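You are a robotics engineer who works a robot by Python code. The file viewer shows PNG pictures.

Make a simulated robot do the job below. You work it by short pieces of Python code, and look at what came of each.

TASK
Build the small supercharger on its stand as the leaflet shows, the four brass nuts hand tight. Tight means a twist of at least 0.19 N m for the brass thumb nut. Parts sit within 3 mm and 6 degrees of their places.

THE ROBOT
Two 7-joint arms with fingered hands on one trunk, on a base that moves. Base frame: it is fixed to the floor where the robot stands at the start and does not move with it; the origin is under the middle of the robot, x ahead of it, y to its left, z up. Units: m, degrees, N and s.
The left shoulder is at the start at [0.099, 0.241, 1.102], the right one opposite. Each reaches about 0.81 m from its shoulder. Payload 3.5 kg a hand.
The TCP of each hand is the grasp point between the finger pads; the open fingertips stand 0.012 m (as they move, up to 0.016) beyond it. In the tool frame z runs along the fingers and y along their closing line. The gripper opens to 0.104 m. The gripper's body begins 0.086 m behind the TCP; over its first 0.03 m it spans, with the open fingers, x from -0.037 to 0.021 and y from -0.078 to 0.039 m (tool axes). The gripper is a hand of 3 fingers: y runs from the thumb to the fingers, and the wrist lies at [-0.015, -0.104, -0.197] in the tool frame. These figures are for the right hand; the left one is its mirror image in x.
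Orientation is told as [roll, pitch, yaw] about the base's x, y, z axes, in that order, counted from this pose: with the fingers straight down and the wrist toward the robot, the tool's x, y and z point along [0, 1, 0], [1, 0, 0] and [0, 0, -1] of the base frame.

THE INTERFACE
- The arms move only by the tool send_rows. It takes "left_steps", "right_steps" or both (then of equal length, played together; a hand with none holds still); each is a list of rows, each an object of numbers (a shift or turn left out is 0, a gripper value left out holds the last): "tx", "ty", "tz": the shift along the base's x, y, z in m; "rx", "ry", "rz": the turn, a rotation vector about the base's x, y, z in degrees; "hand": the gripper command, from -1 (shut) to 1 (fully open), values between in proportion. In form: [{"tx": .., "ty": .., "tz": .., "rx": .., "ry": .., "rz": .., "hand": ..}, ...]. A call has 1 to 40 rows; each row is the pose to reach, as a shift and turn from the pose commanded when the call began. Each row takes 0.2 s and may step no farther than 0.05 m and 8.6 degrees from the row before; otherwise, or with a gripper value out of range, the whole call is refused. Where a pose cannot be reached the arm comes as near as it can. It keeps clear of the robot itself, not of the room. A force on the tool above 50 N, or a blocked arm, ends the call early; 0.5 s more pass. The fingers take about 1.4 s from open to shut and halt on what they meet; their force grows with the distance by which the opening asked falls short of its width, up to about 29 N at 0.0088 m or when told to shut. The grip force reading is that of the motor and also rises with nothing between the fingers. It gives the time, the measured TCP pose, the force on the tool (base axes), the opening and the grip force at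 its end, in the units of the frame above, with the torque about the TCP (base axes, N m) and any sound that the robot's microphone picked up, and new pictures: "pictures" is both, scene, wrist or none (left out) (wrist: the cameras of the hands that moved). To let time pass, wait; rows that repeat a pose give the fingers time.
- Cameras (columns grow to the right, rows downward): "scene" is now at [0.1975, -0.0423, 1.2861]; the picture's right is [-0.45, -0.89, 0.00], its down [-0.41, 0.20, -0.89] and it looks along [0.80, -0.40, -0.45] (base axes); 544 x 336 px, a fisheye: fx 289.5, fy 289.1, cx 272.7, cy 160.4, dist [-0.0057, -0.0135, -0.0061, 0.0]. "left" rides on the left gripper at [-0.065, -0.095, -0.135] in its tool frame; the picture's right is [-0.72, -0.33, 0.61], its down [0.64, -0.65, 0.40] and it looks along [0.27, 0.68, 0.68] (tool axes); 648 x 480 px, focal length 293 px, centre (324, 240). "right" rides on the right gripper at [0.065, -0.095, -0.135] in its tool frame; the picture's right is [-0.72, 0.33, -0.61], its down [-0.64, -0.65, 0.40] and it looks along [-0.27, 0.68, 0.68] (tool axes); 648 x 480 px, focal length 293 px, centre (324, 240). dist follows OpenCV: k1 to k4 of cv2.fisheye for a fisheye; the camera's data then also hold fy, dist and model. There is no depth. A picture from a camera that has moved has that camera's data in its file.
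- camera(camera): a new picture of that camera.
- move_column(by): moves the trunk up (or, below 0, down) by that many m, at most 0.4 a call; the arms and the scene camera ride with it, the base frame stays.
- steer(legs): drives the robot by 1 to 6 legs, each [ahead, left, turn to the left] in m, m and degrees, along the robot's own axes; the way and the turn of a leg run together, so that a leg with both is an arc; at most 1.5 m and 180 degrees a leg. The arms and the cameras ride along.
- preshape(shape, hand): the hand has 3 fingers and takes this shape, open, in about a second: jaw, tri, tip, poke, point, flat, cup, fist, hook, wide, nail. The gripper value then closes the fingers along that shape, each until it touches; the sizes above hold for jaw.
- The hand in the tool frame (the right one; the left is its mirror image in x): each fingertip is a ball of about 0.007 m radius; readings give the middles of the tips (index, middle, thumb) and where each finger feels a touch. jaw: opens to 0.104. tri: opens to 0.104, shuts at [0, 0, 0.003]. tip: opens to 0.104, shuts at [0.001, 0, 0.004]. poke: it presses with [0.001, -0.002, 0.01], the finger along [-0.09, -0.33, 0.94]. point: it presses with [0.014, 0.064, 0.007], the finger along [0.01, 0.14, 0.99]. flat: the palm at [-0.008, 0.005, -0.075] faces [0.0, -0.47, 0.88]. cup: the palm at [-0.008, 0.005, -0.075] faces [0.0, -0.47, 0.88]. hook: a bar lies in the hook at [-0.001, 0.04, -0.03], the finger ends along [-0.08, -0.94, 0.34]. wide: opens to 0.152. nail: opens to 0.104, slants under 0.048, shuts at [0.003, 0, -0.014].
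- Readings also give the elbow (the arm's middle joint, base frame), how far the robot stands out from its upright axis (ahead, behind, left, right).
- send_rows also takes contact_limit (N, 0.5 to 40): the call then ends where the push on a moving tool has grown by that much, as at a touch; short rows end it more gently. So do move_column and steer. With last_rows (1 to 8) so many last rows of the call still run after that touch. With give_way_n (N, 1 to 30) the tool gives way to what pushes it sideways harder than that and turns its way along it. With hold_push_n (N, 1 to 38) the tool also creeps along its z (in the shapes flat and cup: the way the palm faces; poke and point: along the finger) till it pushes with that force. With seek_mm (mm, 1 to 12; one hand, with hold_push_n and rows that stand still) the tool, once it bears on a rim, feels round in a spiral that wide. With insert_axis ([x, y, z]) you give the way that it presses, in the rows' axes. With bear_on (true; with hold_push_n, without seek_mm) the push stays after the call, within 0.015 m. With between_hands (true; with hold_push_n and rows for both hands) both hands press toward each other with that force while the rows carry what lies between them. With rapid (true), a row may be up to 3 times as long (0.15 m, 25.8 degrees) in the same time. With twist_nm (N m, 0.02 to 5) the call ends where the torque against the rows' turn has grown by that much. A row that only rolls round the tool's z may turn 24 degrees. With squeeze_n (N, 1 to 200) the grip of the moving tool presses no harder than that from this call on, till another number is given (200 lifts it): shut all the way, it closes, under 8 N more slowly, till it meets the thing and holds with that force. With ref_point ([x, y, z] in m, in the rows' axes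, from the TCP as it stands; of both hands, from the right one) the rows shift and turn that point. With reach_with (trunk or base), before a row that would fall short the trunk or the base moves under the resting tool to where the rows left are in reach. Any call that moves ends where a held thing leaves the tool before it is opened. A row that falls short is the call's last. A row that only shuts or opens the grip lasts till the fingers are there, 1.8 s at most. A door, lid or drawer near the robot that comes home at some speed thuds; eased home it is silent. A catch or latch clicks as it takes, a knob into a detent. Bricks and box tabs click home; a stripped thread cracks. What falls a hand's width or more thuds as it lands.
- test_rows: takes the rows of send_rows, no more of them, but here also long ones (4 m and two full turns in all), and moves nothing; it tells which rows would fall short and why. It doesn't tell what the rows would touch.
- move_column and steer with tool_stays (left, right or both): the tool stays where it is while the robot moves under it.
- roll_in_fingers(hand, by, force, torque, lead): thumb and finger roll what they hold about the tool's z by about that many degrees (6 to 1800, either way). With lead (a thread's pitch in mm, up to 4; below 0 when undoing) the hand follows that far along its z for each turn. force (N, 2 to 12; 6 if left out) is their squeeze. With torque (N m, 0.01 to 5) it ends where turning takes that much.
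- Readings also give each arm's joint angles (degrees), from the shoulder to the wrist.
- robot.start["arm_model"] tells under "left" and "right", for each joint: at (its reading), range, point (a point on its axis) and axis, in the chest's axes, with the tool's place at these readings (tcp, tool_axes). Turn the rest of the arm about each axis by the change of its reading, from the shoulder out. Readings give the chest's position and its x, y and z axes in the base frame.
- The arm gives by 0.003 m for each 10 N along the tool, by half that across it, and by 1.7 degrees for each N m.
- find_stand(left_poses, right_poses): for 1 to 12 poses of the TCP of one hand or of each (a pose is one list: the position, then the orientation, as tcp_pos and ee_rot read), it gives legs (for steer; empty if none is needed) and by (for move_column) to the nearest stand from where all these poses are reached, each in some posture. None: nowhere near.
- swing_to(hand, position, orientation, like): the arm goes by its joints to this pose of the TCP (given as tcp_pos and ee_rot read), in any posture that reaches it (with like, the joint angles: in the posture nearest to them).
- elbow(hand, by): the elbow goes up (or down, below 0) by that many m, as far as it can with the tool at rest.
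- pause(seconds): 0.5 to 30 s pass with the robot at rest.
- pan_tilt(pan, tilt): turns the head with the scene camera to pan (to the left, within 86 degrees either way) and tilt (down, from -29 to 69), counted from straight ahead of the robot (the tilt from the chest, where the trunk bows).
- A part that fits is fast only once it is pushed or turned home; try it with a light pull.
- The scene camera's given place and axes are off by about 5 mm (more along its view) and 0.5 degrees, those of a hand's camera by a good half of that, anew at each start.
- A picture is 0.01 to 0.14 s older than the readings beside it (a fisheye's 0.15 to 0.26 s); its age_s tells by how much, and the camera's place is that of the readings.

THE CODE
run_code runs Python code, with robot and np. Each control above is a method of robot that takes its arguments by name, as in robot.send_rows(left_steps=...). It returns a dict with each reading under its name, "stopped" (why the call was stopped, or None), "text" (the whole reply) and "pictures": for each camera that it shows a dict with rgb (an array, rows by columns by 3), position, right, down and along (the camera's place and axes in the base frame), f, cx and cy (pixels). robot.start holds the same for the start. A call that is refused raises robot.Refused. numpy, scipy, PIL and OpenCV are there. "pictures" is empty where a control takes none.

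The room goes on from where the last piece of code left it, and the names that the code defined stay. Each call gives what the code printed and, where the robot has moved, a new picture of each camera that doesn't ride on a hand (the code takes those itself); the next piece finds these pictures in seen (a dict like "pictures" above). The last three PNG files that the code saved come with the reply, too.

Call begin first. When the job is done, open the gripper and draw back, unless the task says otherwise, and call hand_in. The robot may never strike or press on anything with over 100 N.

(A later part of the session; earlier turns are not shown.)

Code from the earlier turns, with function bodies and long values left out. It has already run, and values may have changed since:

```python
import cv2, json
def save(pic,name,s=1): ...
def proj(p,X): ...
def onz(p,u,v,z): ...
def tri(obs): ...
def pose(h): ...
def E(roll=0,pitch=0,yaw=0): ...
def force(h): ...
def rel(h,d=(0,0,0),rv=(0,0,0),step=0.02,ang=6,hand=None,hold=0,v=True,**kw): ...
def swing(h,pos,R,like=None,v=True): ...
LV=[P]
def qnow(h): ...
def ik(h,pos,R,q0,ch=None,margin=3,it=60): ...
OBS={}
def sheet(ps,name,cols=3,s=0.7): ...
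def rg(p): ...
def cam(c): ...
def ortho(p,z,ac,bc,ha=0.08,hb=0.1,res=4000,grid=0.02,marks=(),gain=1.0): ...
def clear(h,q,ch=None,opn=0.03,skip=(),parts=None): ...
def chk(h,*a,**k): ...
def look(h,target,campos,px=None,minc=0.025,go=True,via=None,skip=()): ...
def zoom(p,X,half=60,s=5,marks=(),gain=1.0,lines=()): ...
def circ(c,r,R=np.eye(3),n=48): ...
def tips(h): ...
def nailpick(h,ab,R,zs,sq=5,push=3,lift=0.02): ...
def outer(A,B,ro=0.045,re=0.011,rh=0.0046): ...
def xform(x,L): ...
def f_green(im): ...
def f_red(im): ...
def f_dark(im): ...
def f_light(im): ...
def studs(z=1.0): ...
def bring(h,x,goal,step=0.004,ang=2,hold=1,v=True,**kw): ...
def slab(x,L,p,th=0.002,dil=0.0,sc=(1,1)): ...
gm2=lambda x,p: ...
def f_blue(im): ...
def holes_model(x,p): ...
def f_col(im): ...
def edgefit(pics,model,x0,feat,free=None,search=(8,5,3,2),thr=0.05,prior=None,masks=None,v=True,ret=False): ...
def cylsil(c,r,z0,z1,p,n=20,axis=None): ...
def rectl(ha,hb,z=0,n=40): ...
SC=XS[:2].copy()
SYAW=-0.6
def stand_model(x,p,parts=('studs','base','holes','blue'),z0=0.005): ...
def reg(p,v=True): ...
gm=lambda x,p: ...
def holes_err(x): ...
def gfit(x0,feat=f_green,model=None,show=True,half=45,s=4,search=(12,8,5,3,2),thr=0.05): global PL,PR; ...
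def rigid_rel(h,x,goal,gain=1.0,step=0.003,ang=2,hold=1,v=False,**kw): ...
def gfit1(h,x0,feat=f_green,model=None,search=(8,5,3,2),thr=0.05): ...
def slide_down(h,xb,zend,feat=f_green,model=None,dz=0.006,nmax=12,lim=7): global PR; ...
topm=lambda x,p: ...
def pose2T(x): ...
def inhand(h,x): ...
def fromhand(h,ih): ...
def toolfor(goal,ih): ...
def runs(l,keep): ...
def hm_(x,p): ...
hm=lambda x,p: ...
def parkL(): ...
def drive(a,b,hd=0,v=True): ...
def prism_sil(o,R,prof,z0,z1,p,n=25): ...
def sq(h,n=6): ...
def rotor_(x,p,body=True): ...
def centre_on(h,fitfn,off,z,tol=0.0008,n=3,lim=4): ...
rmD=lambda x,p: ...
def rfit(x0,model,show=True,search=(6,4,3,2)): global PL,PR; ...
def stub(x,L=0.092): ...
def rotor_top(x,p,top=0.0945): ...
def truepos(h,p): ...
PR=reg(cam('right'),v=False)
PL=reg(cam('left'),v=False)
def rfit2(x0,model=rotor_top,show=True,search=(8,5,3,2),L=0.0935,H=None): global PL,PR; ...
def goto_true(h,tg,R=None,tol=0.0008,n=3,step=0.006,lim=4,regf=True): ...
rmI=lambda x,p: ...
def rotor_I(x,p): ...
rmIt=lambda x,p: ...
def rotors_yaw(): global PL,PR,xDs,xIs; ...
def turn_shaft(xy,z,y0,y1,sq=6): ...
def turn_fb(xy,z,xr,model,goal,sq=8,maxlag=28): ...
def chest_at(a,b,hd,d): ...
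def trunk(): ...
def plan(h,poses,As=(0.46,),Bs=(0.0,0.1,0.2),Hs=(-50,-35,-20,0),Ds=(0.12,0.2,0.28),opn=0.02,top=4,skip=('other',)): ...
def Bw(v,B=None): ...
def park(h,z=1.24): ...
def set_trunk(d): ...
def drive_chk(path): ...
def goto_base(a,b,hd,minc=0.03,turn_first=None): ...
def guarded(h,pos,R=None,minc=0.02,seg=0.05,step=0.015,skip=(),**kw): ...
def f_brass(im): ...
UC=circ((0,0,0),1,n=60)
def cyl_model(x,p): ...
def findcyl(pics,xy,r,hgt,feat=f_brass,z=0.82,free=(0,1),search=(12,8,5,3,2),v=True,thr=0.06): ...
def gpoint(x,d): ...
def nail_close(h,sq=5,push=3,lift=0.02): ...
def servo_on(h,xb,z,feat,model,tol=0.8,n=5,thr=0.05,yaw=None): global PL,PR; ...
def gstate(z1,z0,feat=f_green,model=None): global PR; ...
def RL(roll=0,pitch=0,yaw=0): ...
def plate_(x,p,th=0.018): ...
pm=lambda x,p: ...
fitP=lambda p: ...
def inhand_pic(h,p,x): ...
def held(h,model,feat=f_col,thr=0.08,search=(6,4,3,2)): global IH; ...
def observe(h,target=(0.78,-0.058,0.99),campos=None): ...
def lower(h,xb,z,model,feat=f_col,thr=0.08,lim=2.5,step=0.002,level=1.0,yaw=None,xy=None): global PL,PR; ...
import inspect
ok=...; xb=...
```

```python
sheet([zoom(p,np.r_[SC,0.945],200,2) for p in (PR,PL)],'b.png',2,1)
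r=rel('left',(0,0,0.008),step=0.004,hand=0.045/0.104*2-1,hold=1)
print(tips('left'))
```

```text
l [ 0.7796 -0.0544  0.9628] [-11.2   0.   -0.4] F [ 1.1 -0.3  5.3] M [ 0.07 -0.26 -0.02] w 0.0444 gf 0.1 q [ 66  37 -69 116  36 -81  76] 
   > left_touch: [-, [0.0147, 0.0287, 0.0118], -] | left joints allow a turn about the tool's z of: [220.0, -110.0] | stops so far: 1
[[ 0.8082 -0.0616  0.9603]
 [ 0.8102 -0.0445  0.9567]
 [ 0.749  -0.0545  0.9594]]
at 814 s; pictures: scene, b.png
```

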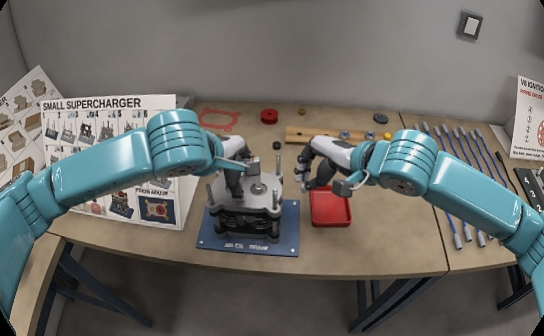

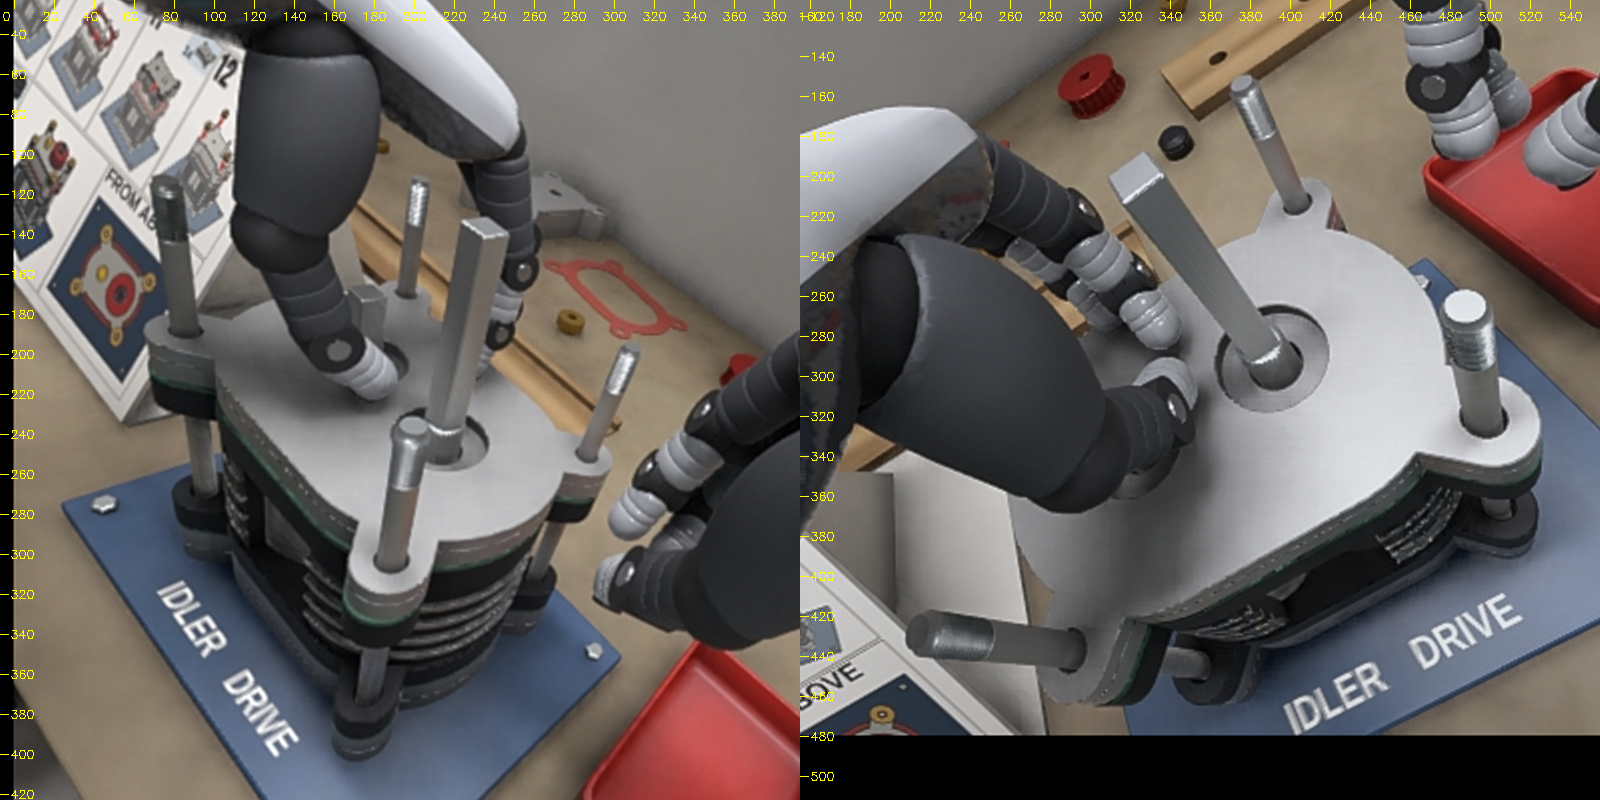

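```python
r=rel('left',(0,0,0.012),step=0.004,hold=1,contact_limit=8)
r=rel('left',(0,0,0.075),step=0.01,hand=0.06/0.104*2-1,hold=1,contact_limit=8)
xb=gfit(np.r_[SC,0.933,0,0,SYAW],f_col,pm,show=False,thr=0.08,search=(6,4,3,2))
print(xb)
sheet([zoom(p,np.r_[SC,0.945],150,2.6,lines=pm(xb,p)) for p in (PR,PL)],'a.png',2,1)
```

```text
l [ 0.7796 -0.056   0.9731] [-11.2   0.3  -0.4] F [ 0.1  0.  -1. ] M [ 0.01 -0.01  0.  ] w 0.0452 gf 0.2 q [ 67  37 -68 117  38 -82  76] 
   > left joints allow a turn about the tool's z of: [220.0, -110.0] | stops so far: 1
l [ 0.7792 -0.0551  1.046 ] [-11.2   0.2  -0.4] F [-0.   0.1 -0.4] M [-0.01 -0.    0.01] w 0.0586 gf 0.2 q [ 74  36 -62 119  47 -91  75] 
   > left joints allow a turn about the tool's z of: [220.0, -110.0] | stops so far: 1
reg right [ 0.  -1.   0.1] 0.22 329
reg left [ 0.4 -0.3  0.3] 0.29 304
fit [ 0.7803 -0.0582  0.934  -0.1032 -0.0584 -0.7408] n [735] med 0.27
fit [ 0.7806 -0.0578  0.9338  0.0591 -0.2723 -0.5868] n [674] med 0.23
fit [ 0.7806 -0.0578  0.9336  0.0376 -0.1879 -0.6389] n [732, 669] med 0.24
[[-0.3, -0.0, -66.5], [-0.3, -0.1, -66.2], [-0.4, -0.1, -66.3], [-0.4, -0.0, -66.6]]
[ 0.7806 -0.0578  0.9336  0.0376 -0.1879 -0.6389]
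Traceback (most recent call last):
  File "code119", line 5, in <module>
    sheet([zoom(p,np.r_[SC,0.945],150,2.6,lines=pm(xb,p)) for p in (PR,PL)],'a.png',2,1)
           ~~~~^^^^^^^^^^^^^^^^^^^^^^^^^^^^^^^^^^^^^^^^^^
  File "code24", line 52, in zoom
    im=cv2.warpAffine(np.asarray(p['rgb']).astype(np.uint8),M,(2*half*s,2*half*s),flags=cv2.INTER_CUBIC)
cv2.error: OpenCV(4.12.0) :-1: error: (-5:Bad argument) in function 'warpAffine'
> Overload resolution failed:
>  - Can't parse 'dsize'. Sequence item with index 0 has a wrong type
>  - Can't parse 'dsize'. Sequence item with index 0 has a wrong type
at 819 s; pictures: scene
```

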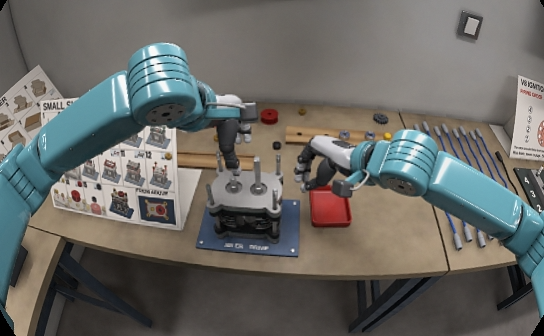

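```python
sheet([zoom(p,np.r_[SC,0.945],130,3,lines=pm(xb,p)) for p in (PR,PL)],'a.png',2,1)
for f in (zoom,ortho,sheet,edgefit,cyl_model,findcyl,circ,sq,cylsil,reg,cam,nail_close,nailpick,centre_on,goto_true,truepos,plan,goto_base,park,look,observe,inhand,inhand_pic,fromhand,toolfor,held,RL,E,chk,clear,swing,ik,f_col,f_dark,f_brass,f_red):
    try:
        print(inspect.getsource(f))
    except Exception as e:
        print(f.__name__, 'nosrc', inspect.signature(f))
```

```text
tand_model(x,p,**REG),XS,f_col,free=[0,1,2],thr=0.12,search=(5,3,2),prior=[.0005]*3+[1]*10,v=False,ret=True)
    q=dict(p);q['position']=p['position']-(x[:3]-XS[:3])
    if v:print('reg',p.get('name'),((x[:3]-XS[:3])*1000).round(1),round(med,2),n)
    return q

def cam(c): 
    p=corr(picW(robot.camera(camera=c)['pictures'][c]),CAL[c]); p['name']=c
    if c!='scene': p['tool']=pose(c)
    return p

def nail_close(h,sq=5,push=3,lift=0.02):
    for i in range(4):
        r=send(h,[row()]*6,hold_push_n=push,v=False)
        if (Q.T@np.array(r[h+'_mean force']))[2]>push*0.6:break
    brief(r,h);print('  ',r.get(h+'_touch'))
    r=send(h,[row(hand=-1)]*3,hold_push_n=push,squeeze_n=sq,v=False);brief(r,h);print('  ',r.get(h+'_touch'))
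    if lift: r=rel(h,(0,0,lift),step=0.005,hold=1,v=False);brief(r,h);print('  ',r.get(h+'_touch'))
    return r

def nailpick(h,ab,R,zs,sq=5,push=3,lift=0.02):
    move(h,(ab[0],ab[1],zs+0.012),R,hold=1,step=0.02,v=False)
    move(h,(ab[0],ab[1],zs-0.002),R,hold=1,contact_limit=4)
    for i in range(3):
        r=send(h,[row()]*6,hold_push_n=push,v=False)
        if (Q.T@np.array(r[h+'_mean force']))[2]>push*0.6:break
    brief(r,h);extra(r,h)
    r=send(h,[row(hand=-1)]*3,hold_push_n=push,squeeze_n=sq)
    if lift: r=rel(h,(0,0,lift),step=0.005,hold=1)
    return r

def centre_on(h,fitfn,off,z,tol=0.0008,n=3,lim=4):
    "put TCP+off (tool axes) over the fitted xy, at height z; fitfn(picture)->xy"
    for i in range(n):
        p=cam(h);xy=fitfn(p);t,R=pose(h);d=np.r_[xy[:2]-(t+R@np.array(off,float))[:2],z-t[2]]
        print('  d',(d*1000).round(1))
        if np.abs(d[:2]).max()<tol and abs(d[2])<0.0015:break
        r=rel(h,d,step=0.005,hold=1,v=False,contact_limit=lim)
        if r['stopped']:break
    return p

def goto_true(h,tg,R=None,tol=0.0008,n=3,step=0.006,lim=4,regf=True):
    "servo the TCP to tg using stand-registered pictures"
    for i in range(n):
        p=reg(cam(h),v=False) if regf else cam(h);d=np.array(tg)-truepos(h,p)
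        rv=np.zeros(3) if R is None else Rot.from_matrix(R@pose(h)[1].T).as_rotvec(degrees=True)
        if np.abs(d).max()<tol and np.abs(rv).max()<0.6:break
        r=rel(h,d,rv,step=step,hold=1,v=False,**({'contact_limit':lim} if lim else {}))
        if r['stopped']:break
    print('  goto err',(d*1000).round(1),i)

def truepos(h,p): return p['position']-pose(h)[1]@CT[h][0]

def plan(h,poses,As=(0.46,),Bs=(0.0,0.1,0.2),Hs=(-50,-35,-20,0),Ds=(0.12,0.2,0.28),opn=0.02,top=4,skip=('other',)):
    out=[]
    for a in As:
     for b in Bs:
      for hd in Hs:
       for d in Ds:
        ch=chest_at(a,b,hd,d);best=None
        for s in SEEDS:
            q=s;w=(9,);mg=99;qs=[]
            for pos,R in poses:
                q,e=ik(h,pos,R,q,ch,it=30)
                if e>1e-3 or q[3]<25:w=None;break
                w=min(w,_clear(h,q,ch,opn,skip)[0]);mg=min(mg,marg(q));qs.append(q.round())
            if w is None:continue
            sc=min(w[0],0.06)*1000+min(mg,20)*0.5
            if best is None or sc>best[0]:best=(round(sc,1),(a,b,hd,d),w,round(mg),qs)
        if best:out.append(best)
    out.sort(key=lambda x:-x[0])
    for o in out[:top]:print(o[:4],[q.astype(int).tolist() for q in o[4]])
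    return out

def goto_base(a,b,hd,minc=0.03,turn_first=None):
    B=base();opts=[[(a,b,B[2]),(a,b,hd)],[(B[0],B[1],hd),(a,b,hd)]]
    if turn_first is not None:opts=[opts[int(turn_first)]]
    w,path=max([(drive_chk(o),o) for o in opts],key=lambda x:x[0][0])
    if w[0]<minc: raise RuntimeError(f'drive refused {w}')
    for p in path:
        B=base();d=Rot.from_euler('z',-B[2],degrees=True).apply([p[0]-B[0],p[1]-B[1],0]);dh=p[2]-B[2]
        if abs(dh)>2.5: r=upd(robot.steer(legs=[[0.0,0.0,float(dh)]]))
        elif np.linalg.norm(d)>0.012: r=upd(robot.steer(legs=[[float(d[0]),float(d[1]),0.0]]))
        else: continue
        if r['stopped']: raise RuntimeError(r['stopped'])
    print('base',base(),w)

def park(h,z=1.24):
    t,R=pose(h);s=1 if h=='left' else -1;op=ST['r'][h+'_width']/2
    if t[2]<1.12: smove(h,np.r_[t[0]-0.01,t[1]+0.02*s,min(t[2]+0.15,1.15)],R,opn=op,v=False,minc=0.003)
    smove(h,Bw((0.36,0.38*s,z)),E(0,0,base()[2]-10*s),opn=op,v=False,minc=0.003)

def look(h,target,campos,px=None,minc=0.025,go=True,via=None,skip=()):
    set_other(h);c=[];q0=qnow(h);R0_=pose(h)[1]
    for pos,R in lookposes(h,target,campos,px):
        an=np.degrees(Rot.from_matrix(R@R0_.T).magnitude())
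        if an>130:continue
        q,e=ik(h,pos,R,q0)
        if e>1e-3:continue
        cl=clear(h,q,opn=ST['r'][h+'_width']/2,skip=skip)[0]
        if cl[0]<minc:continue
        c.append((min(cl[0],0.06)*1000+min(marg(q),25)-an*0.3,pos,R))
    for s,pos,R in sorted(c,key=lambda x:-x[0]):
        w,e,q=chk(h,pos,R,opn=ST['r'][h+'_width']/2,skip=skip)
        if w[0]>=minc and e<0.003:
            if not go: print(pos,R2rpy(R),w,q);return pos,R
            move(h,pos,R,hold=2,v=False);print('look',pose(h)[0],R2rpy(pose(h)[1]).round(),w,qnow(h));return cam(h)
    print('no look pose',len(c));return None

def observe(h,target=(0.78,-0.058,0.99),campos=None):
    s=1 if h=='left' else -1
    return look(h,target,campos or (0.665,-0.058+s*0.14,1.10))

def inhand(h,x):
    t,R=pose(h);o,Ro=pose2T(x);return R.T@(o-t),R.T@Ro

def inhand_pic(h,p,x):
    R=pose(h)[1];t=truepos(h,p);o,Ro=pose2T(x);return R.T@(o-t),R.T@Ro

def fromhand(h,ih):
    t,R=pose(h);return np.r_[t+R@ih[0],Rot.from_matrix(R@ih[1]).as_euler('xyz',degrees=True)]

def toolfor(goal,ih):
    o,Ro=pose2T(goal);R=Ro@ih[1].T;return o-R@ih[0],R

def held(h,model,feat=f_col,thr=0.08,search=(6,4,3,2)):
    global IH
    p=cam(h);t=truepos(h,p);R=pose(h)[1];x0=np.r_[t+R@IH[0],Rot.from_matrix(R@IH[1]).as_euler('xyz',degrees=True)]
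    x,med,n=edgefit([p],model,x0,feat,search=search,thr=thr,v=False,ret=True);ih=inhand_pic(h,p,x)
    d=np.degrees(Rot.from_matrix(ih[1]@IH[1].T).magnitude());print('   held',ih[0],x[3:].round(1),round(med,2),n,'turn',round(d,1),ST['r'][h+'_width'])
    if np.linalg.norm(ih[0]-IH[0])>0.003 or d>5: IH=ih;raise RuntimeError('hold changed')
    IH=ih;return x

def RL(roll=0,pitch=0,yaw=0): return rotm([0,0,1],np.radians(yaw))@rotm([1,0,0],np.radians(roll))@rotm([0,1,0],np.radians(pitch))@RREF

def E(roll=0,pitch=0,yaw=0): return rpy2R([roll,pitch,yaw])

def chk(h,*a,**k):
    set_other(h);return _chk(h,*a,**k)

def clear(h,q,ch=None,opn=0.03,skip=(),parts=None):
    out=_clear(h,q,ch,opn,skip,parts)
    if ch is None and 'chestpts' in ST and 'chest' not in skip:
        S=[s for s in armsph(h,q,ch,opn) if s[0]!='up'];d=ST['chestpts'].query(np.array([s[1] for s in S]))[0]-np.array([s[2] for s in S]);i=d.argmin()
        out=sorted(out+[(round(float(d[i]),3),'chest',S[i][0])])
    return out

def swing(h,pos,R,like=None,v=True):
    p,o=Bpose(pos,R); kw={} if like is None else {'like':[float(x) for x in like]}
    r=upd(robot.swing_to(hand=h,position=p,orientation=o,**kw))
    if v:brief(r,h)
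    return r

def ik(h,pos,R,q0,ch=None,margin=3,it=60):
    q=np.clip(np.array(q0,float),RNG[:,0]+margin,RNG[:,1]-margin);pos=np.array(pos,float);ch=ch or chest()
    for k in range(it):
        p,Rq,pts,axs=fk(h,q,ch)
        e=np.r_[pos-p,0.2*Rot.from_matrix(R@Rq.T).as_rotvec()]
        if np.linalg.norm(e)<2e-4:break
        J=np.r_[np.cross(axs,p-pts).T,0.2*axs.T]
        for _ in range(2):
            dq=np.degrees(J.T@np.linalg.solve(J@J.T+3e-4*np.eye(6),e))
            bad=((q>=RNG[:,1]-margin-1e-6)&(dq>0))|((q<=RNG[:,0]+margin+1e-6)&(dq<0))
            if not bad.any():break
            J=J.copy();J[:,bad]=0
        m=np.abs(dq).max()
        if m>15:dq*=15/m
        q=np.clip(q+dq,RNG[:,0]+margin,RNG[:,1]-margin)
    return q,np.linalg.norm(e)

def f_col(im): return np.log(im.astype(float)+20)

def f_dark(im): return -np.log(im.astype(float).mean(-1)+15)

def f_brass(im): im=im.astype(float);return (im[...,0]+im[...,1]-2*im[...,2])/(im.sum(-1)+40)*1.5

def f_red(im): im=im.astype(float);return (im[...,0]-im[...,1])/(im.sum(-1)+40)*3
at 819 s; pictures: a.png
```

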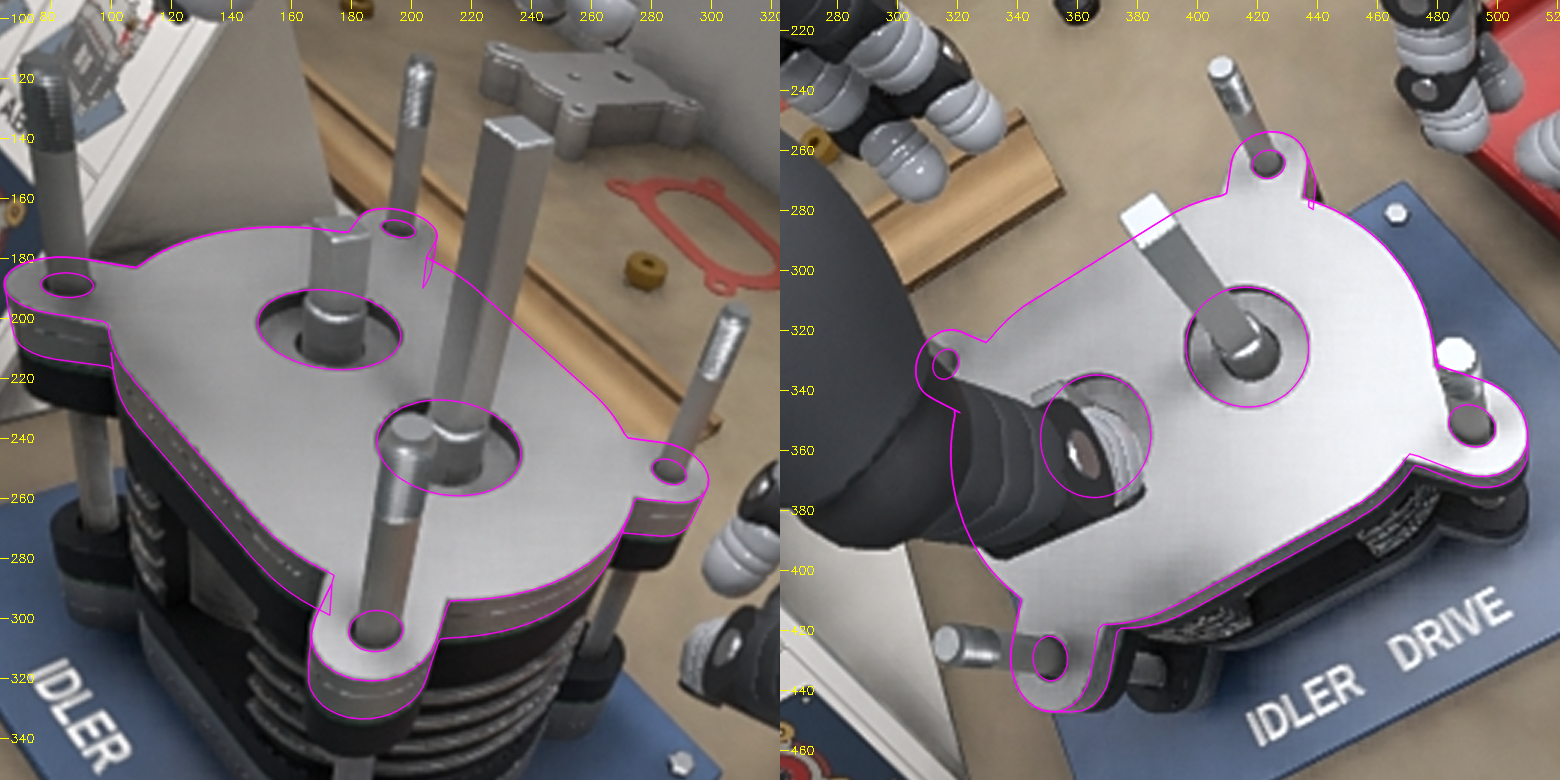

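```python
import os
print(len(LV),[ (p.get('name'),p['position'].round(2)) for p in LV])
sheet(LV[:6],'a.png',3,1)
```

```text
2 [(None, array([0.6 , 0.33, 1.16])), (None, array([0.6 , 0.43, 1.18]))]
at 819 s; pictures: a.png
```

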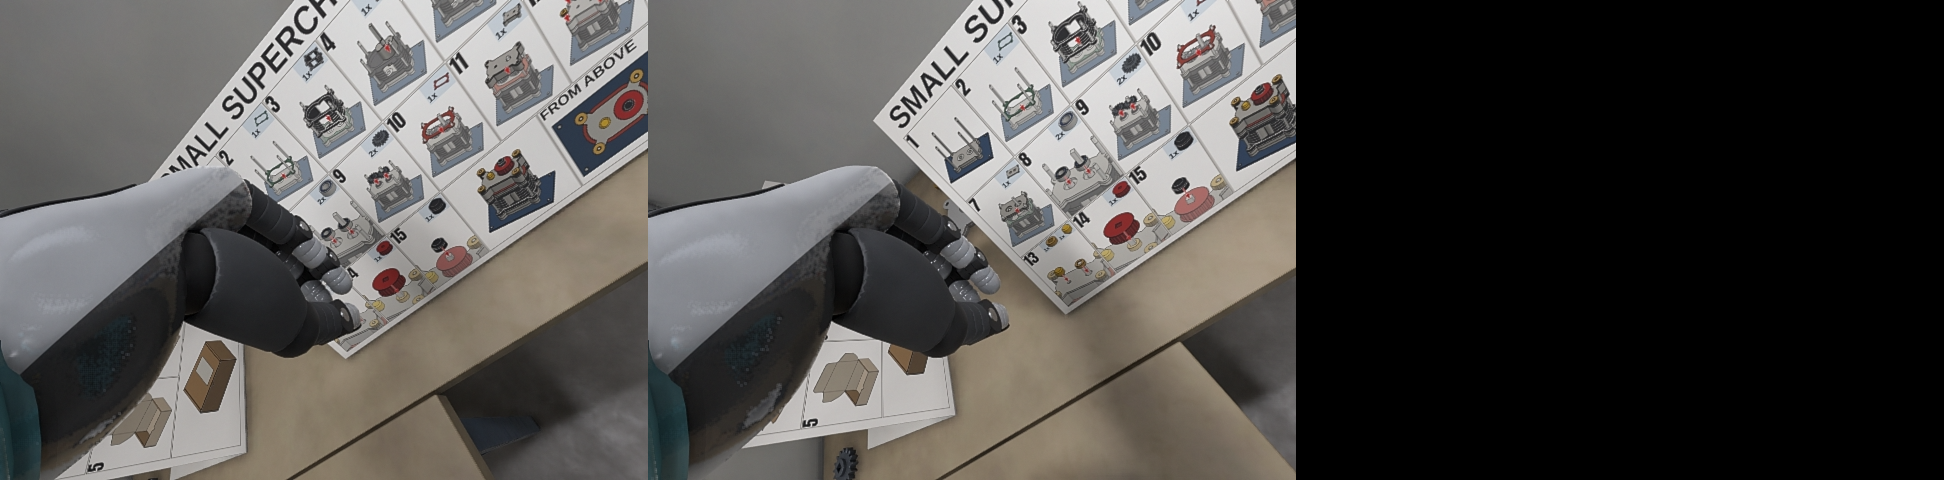

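```python
p=LV[1]
im=np.asarray(p['rgb']).astype(np.uint8)
def rotcrop(im,c,ang,w,h,s):
    M=cv2.getRotationMatrix2D(c,ang,s);M[:,2]+=np.array([w/2,h/2])-np.array(c)
    return cv2.warpAffine(im,M,(w,h),flags=cv2.INTER_CUBIC)
save(rotcrop(im,(500,170),-40,1700,1000,5),'a.png')
print(os.listdir('pics')[:10],len(os.listdir('pics')))
for k in ['A','B','C','D','V1','P','P1','P2','Pa','Pb','M0','M1','M2']:
    q=globals()[k];print(k,q.get('name'),np.round(q['position'],2),np.round(q['along'],2))
```

```text
['986_left.png', '001_scene.png', '576_scene.json', '221_right.png', '909_right.json', '687_left.png', '422_right.png', '695_right.json', '352_right.json', '675_scene.json'] 1084
A None [0.86 0.43 1.35] [ 0.68  0.27 -0.68]
B None [0.84 0.22 1.35] [ 0.68  0.27 -0.68]
C None [ 0.8  -0.05  1.33] [ 0.72  0.16 -0.68]
D None [0.77 0.59 1.38] [ 0.23  0.7  -0.68]
V1 None [0.86 0.43 1.36] [ 0.68  0.27 -0.68]
P left [0.99 0.48 0.98] [ 0.68  0.21 -0.7 ]
P1 right [ 0.9  -0.26  1.08] [ 0.27  0.69 -0.67]
P2 right [ 0.9  -0.26  1.01] [ 0.27  0.68 -0.68]
Pa right [ 0.91 -0.26  0.95] [ 0.25  0.7  -0.67]
Pb right [ 0.91 -0.26  0.96] [ 0.25  0.7  -0.67]
M0 None [0.21 0.01 1.28] [ 0.88 -0.14 -0.46]
M1 scene [ 0.6  -0.01  1.43] [ 0.95 -0.24 -0.18]
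M2 None [ 0.35 -0.02  1.49] [ 0.89 -0.15 -0.43]
at 819 s; pictures: a.png
```

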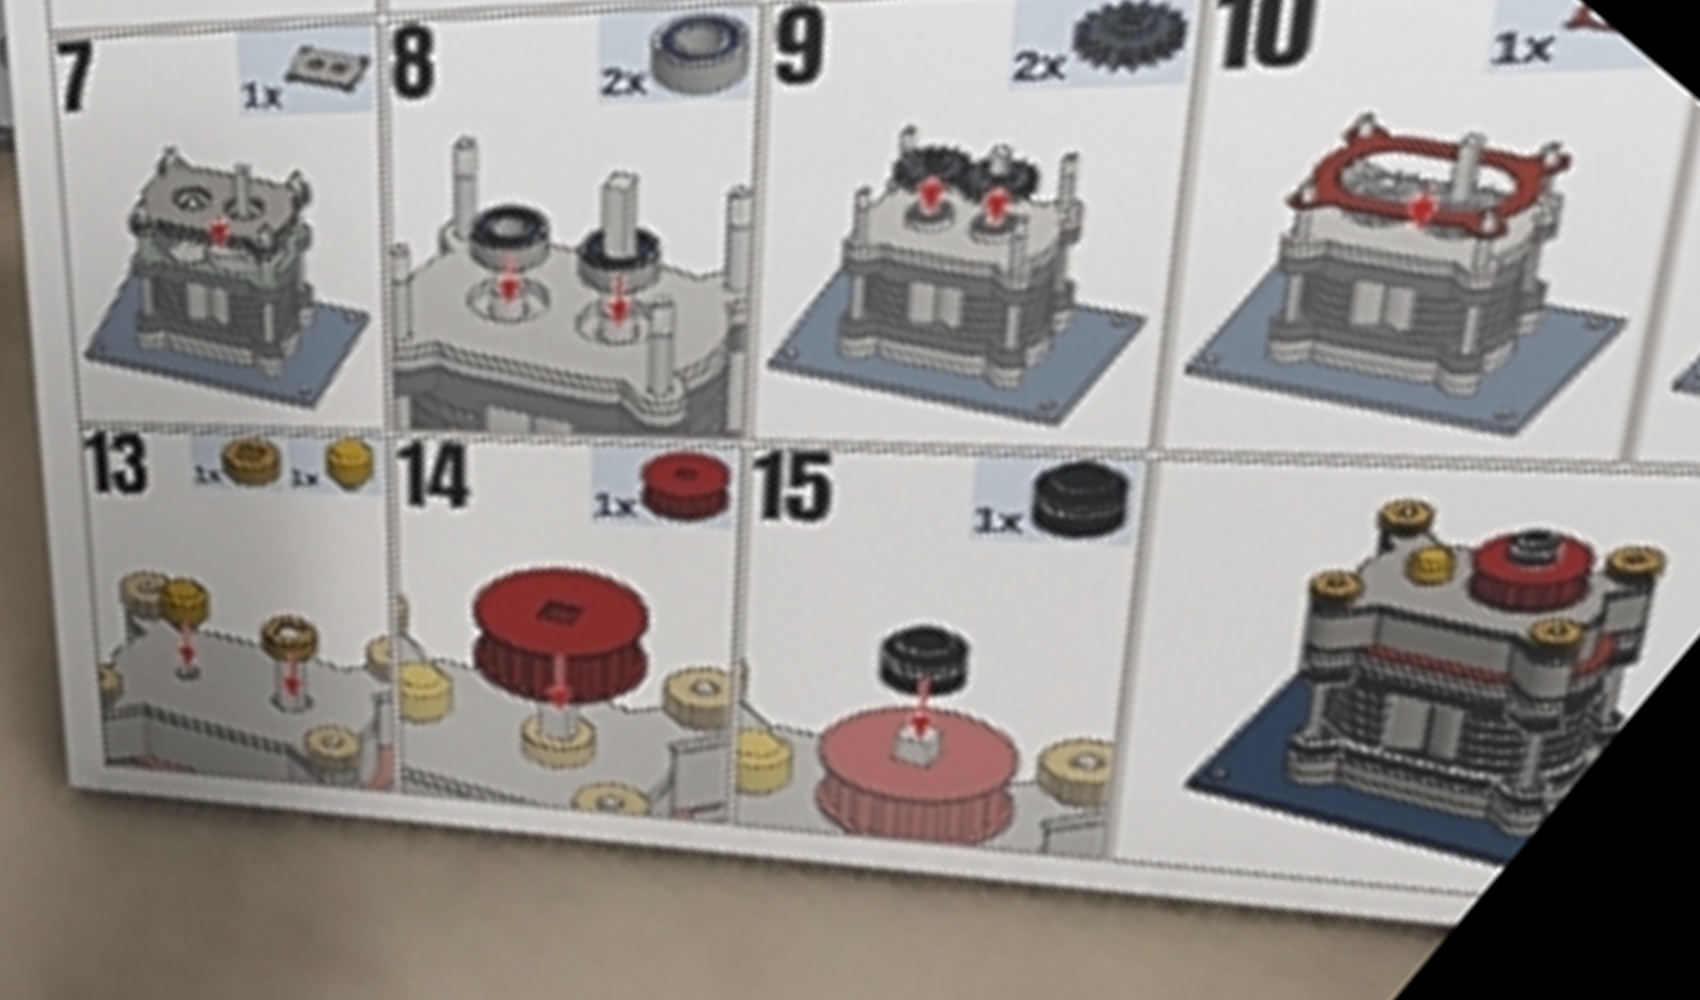

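```python
print(OBS if len(str(OBS))<3000 else str(OBS)[:3000])
park('left');park('right')
print(pose('left')[0],pose('right')[0],qnow('left'),qnow('right'))
o=plan('right',[((1.085,-0.305,0.85),RL(0,0,0)),((1.085,-0.385,0.85),RL(0,0,0)),((1.085,-0.305,0.93),RL(0,0,0))],As=(0.40,0.44),Bs=(-0.1,0.0),Hs=(0,15),Ds=(0.04,0.12))
```

```text
{'leaf': <scipy.spatial._ckdtree.cKDTree object at 0x7fa79c6eba70>, 'mailer': <scipy.spatial._ckdtree.cKDTree object at 0x7fa79cd7dcb0>, 'studs': <scipy.spatial._ckdtree.cKDTree object at 0x7fa79cd7de00>, 'box': <scipy.spatial._ckdtree.cKDTree object at 0x7fa79cd7e490>, 'other': <scipy.spatial._ckdtree.cKDTree object at 0x7fa79a38d4d0>, 'monitor': <scipy.spatial._ckdtree.cKDTree object at 0x7fa79c6e9930>, 'shaft': <scipy.spatial._ckdtree.cKDTree object at 0x7fa79c6ea730>}
[0.6542 0.2276 1.2383] [ 0.634  -0.531   1.2411] [ 83.8  83.5 -29.4 120.6  97.1 -99.2  27.3] [ 89.6  88.  -35.8 120.7  99.5 -96.7  25.6]
(70.0, (0.4, -0.1, 0, 0.04), (0.092, 'table', 'palm'), 44) [[79, 30, -71, 71, 46, -63, 44], [79, 39, -69, 70, 52, -58, 34], [87, 32, -69, 75, 51, -71, 42]]
(70.0, (0.4, -0.1, 0, 0.12), (0.092, 'table', 'palm'), 44) [[71, 21, -73, 50, 46, -49, 38], [71, 29, -71, 49, 54, -45, 26], [78, 26, -72, 61, 49, -59, 39]]
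(70.0, (0.4, -0.1, 15, 0.04), (0.092, 'table', 'palm'), 41) [[72, 58, -67, 92, 46, -64, 53], [70, 67, -66, 89, 54, -56, 44], [80, 59, -64, 95, 53, -74, 49]]
(70.0, (0.4, -0.1, 15, 0.12), (0.092, 'table', 'palm'), 53) [[63, 50, -71, 76, 42, -53, 52], [62, 58, -70, 74, 50, -45, 43], [70, 54, -68, 84, 47, -62, 50]]
at 828 s; pictures: scene
```

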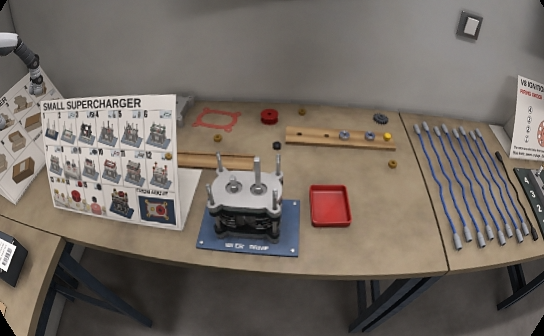

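```python
for yaw in (0,20,40):
    print(yaw)
    o=plan('right',[((1.085,-0.305,0.85),RL(0,0,yaw)),((1.085,-0.385,0.85),RL(0,0,yaw)),((0.781,-0.082,1.06),RL(0,0,0)),((0.781,-0.034,0.955),RL(0,0,0))],As=(0.32,0.36),Bs=(-0.14,-0.07,0.0),Hs=(0,15),Ds=(0.04,0.12),skip=('other','studs','shaft'),top=3)
```

```text
0
(70.0, (0.32, -0.14, 15, 0.04), (0.092, 'table', 'palm'), 20) [[101, 40, -112, 63, 70, -44, 53], [101, 48, -112, 62, 76, -40, 42], [129, 23, -95, 118, 81, -95, 108], [118, 12, -105, 113, 68, -89, 118]]
(70.0, (0.32, -0.14, 15, 0.12), (0.092, 'table', 'palm'), 25) [[85, 27, -111, 37, 80, -34, 40], [83, 35, -108, 36, 87, -31, 26], [115, 22, -102, 117, 69, -90, 111], [104, 10, -111, 106, 57, -85, 118]]
(70.0, (0.36, -0.07, 0, 0.04), (0.092, 'table', 'palm'), 23) [[99, 25, -110, 54, 77, -42, 41], [98, 32, -107, 50, 85, -39, 25], [132, 17, -94, 121, 82, -88, 104], [122, 5, -105, 118, 69, -84, 116]]
20
(70.0, (0.32, -0.14, 15, 0.04), (0.092, 'table', 'palm'), 24) [[105, 39, -123, 58, 101, -31, 15], [103, 48, -118, 54, 109, -33, -3], [145, 19, -112, 118, 89, -79, 109], [133, 6, -119, 113, 78, -73, 123]]
(70.0, (0.36, -0.14, 15, 0.12), (0.092, 'table', 'palm'), 21) [[93, 36, -126, 55, 98, -21, 20], [88, 45, -117, 52, 108, -24, -2], [125, 17, -109, 123, 75, -85, 121], [112, 4, -118, 112, 63, -81, 129]]
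(70.0, (0.36, -0.07, 0, 0.04), (0.092, 'table', 'palm'), 23) [[95, 26, -101, 46, 96, -40, -1], [92, 30, -95, 37, 105, -43, -19], [132, 17, -94, 121, 82, -88, 104], [122, 5, -105, 118, 68, -84, 116]]
40
(70.0, (0.32, -0.14, 15, 0.04), (0.092, 'table', 'palm'), 26) [[97, 39, -106, 44, 120, -41, -31], [94, 43, -101, 36, 126, -47, -46], [141, 20, -107, 118, 87, -83, 109], [130, 8, -115, 113, 75, -77, 122]]
(70.0, (0.36, -0.14, 15, 0.04), (0.092, 'table', 'palm'), 21) [[103, 48, -114, 65, 112, -34, -17], [99, 55, -109, 60, 119, -39, -33], [140, 19, -102, 123, 89, -88, 116], [129, 6, -112, 118, 76, -82, 128]]
(70.0, (0.36, -0.14, 15, 0.12), (0.092, 'table', 'palm'), 21) [[83, 36, -104, 42, 122, -34, -35], [79, 41, -97, 33, 128, -41, -51], [121, 18, -105, 123, 73, -89, 120], [108, 6, -114, 112, 61, -85, 127]]
at 828 s; pictures: none, as the robot has not moved
```

```python
goto_base(0.35,-0.07,0)
set_trunk(0.07)
print(trunk())
guarded('right',(0.85,-0.40,1.08),RL(0,0,0))
guarded('right',(1.05,-0.345,0.93),RL(0,0,0))
B1=cam('right')
sheet([B1,zoom(B1,(1.085,-0.345,0.85),120,4)],'a.png',2,1)
```

```text
base [ 0.3522 -0.0714 -0.7   ] (0.196, 'leaf', 'fing', 'left')
trunk 0.075 None
0.07500000000000001
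r [ 0.8507 -0.4008  1.0818] [-0.1  0.3 -0. ] F [ 0.2 -0.8 -0.2] M [-0.01  0.01  0.04] w 0.0031 gf 0.1 q [ 77  64 -43 116  67 -92  41] 
   clear [(0.214, 'chest', 'cam'), (0.238, 'monitor', 'palm')]
r [ 1.0493 -0.3461  0.9326] [-0.  -0.1  0. ] F [-0.7  0.4 -0.7] M [ 0.02  0.01 -0.01] w 0.0031 gf 0.0 q [ 77  30 -56  62  47 -66  25] 
   clear [(0.169, 'monitor', 'fore'), (0.17, 'wall', 'palm')]
at 842 s; pictures: scene, a.png
```

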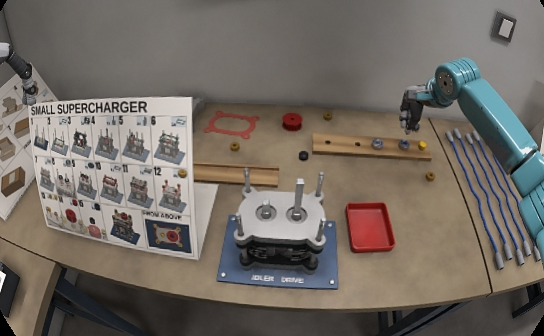

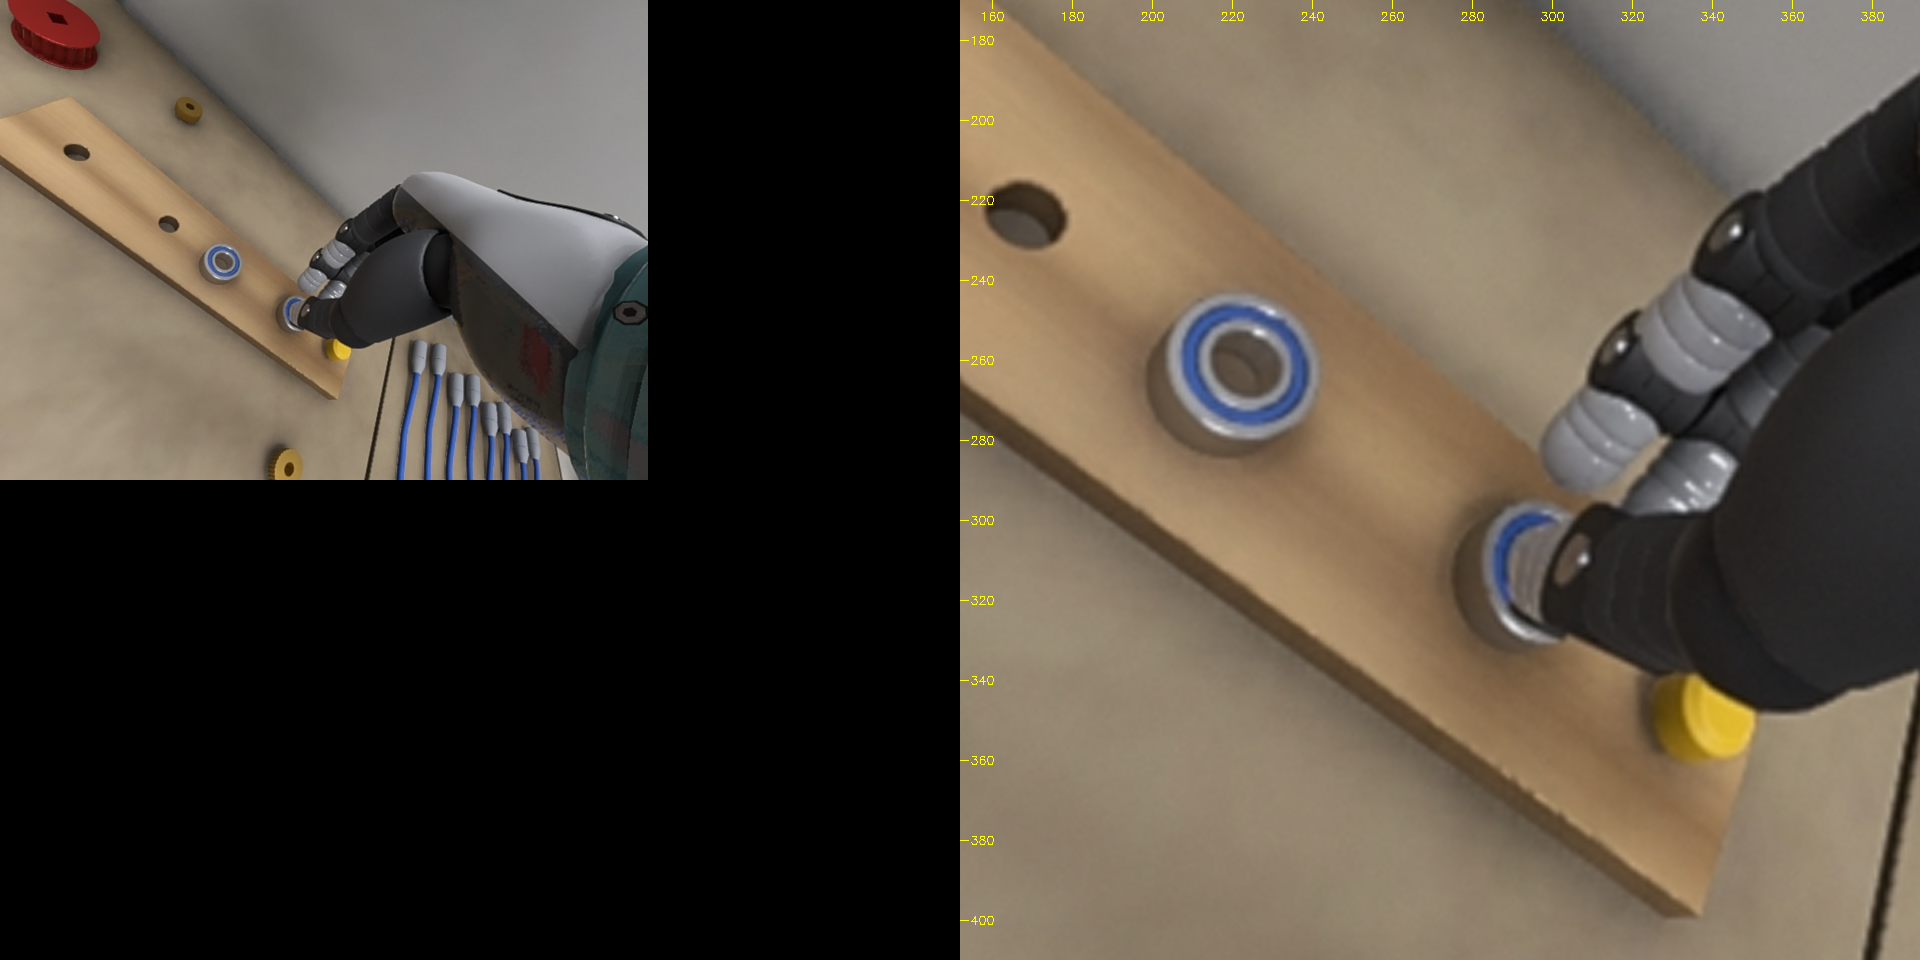

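```python
guarded('right',(1.06,-0.43,0.92),RL(0,0,0));B2=cam('right')
guarded('right',(1.10,-0.33,0.90),RL(0,0,0));B3=cam('right')
guarded('right',(1.03,-0.33,0.89),RL(0,0,0));B4=cam('right')
def f_blue(im): im=im.astype(float);return (im[...,2]-im[...,0])/(im.sum(-1)+40)*3
def bluecent(p,X,rad=30):
    f=f_blue(np.asarray(p['rgb']));c=proj(p,X);v,u=np.nonzero(f>0.3);k=np.hypot(u-c[0],v-c[1])<rad
    return u[k].mean(),v[k].mean(),k.sum()
o=[(p,)+bluecent(p,(1.085,-0.305,0.85),40) for p in (B1,B2,B3,B4)];print([x[1:] for x in o])
X1,e=tri([x[:3] for x in o]);print(X1,e)
sheet([zoom(p,X1,100,4) for p in (B2,B3,B4)],'a.png',3,0.8)
```

```text
r [ 1.0598 -0.4304  0.921 ] [-0.  -0.1  0. ] F [ 0.5  0.7 -0.1] M [-0.01 -0.01  0.  ] w 0.0031 gf 0.1 q [ 78  32 -52  49  54 -60   9] 
   clear [(0.16, 'wall', 'palm'), (0.162, 'table', 'palm')]
r [ 1.0974 -0.3314  0.8982] [-0.1  0.4 -0.1] F [-0.4 -0.3  0.7] M [-0.    0.01 -0.01] w 0.0031 gf 0.0 q [ 83  12 -54  26  48 -53   9] 
   clear [(0.121, 'wall', 'palm'), (0.14, 'table', 'palm')]
r [ 1.0312 -0.3306  0.8893] [-0.1 -0.3 -0. ] F [-0.6 -0.4  0.5] M [0.01 0.01 0.03] w 0.0031 gf 0.0 q [ 72  32 -59  68  45 -63  32] 
   clear [(0.132, 'table', 'palm'), (0.163, 'studs', 'cam')]
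[(np.float64(222.65325077399382), np.float64(261.3529411764706), np.int64(323)), (np.float64(120.58560311284047), np.float64(189.22373540856032), np.int64(514)), (np.float64(218.9837545126354), np.float64(308.93501805054154), np.int64(554)), (np.float64(270.03246753246754), np.float64(238.44805194805195), np.int64(308))]
[ 1.0803 -0.2967  0.8445] [0.7, 0.5, 0.4, 0.9]
at 850 s; pictures: scene, a.png
```

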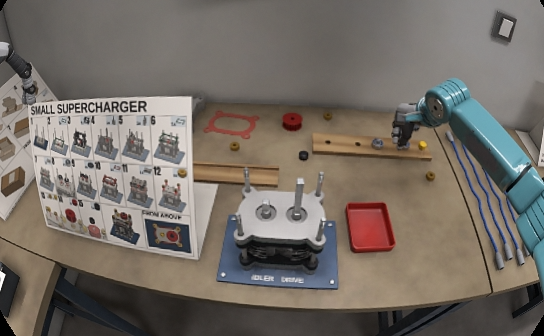

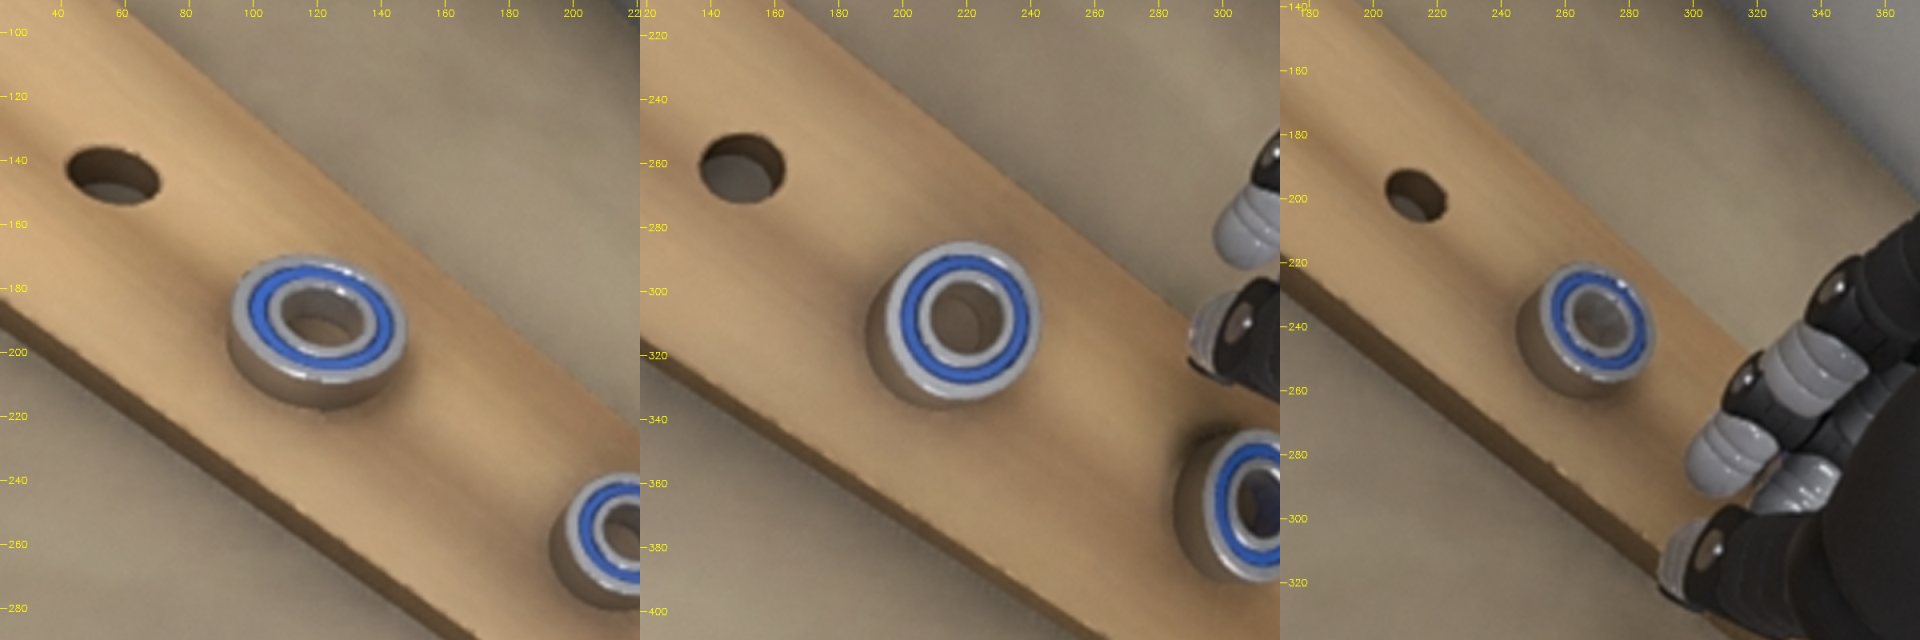

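```python
def bring(x,p,r=None):  # x: pose of the top centre; blue ring edges
    o,R=pose2T(x);ro,ri=(x[6],x[7]) if len(x)>6 else BR[1:3]
    return [circ(o,ro,R),circ(o,ri,R)[::-1]]
for sgn in (1,-1):
    xx=edgefit([B1,B2,B3,B4],lambda x,p:[l[::sgn] for l in bring(x,p)],np.r_[X1,0,0,0,0.0118,0.009],f_blue,free=[0,1,2,6,7],search=(4,3,2),thr=0.15)
print(xx)
def bfull(x,p):
    o,R=pose2T(x);ro,h,rb=x[6:9]
    return slab(np.r_[o-R[:,2]*h,x[3:6]],[UC*ro],p,h)+[circ(o,rb,R)]
x2=edgefit([B1,B2,B3,B4],bfull,np.r_[X1,0,0,0,0.0148,0.010,0.007],f_col,free=[0,1,2,6,7,8],search=(4,3,2),thr=0.05)
sheet([zoom(p,X1,50,6,lines=bfull(x2,p)) for p in (B2,B3,B4)],'a.png',3,1)
print(onz(B2,*bluecent(B2,(1.08,-0.375,0.8445),30)[:2],0.8445))
```

```text
fit [ 1.0808 -0.2972  0.8456  0.      0.      0.      0.0131  0.01  ] n [96, 96, 96, 96] med 0.24
fit [ 1.0808 -0.2972  0.8456  0.      0.      0.      0.01    0.0131] n [96, 96, 96, 96] med 0.24
[ 1.0808 -0.2972  0.8456  0.      0.      0.      0.01    0.0131]
fit [ 1.0807 -0.2972  0.8457  0.      0.      0.      0.0132  0.02    0.01  ] n [107, 107, 105, 107] med 0.32
[ 1.0854 -0.3765  0.8445]
at 850 s; pictures: a.png
```

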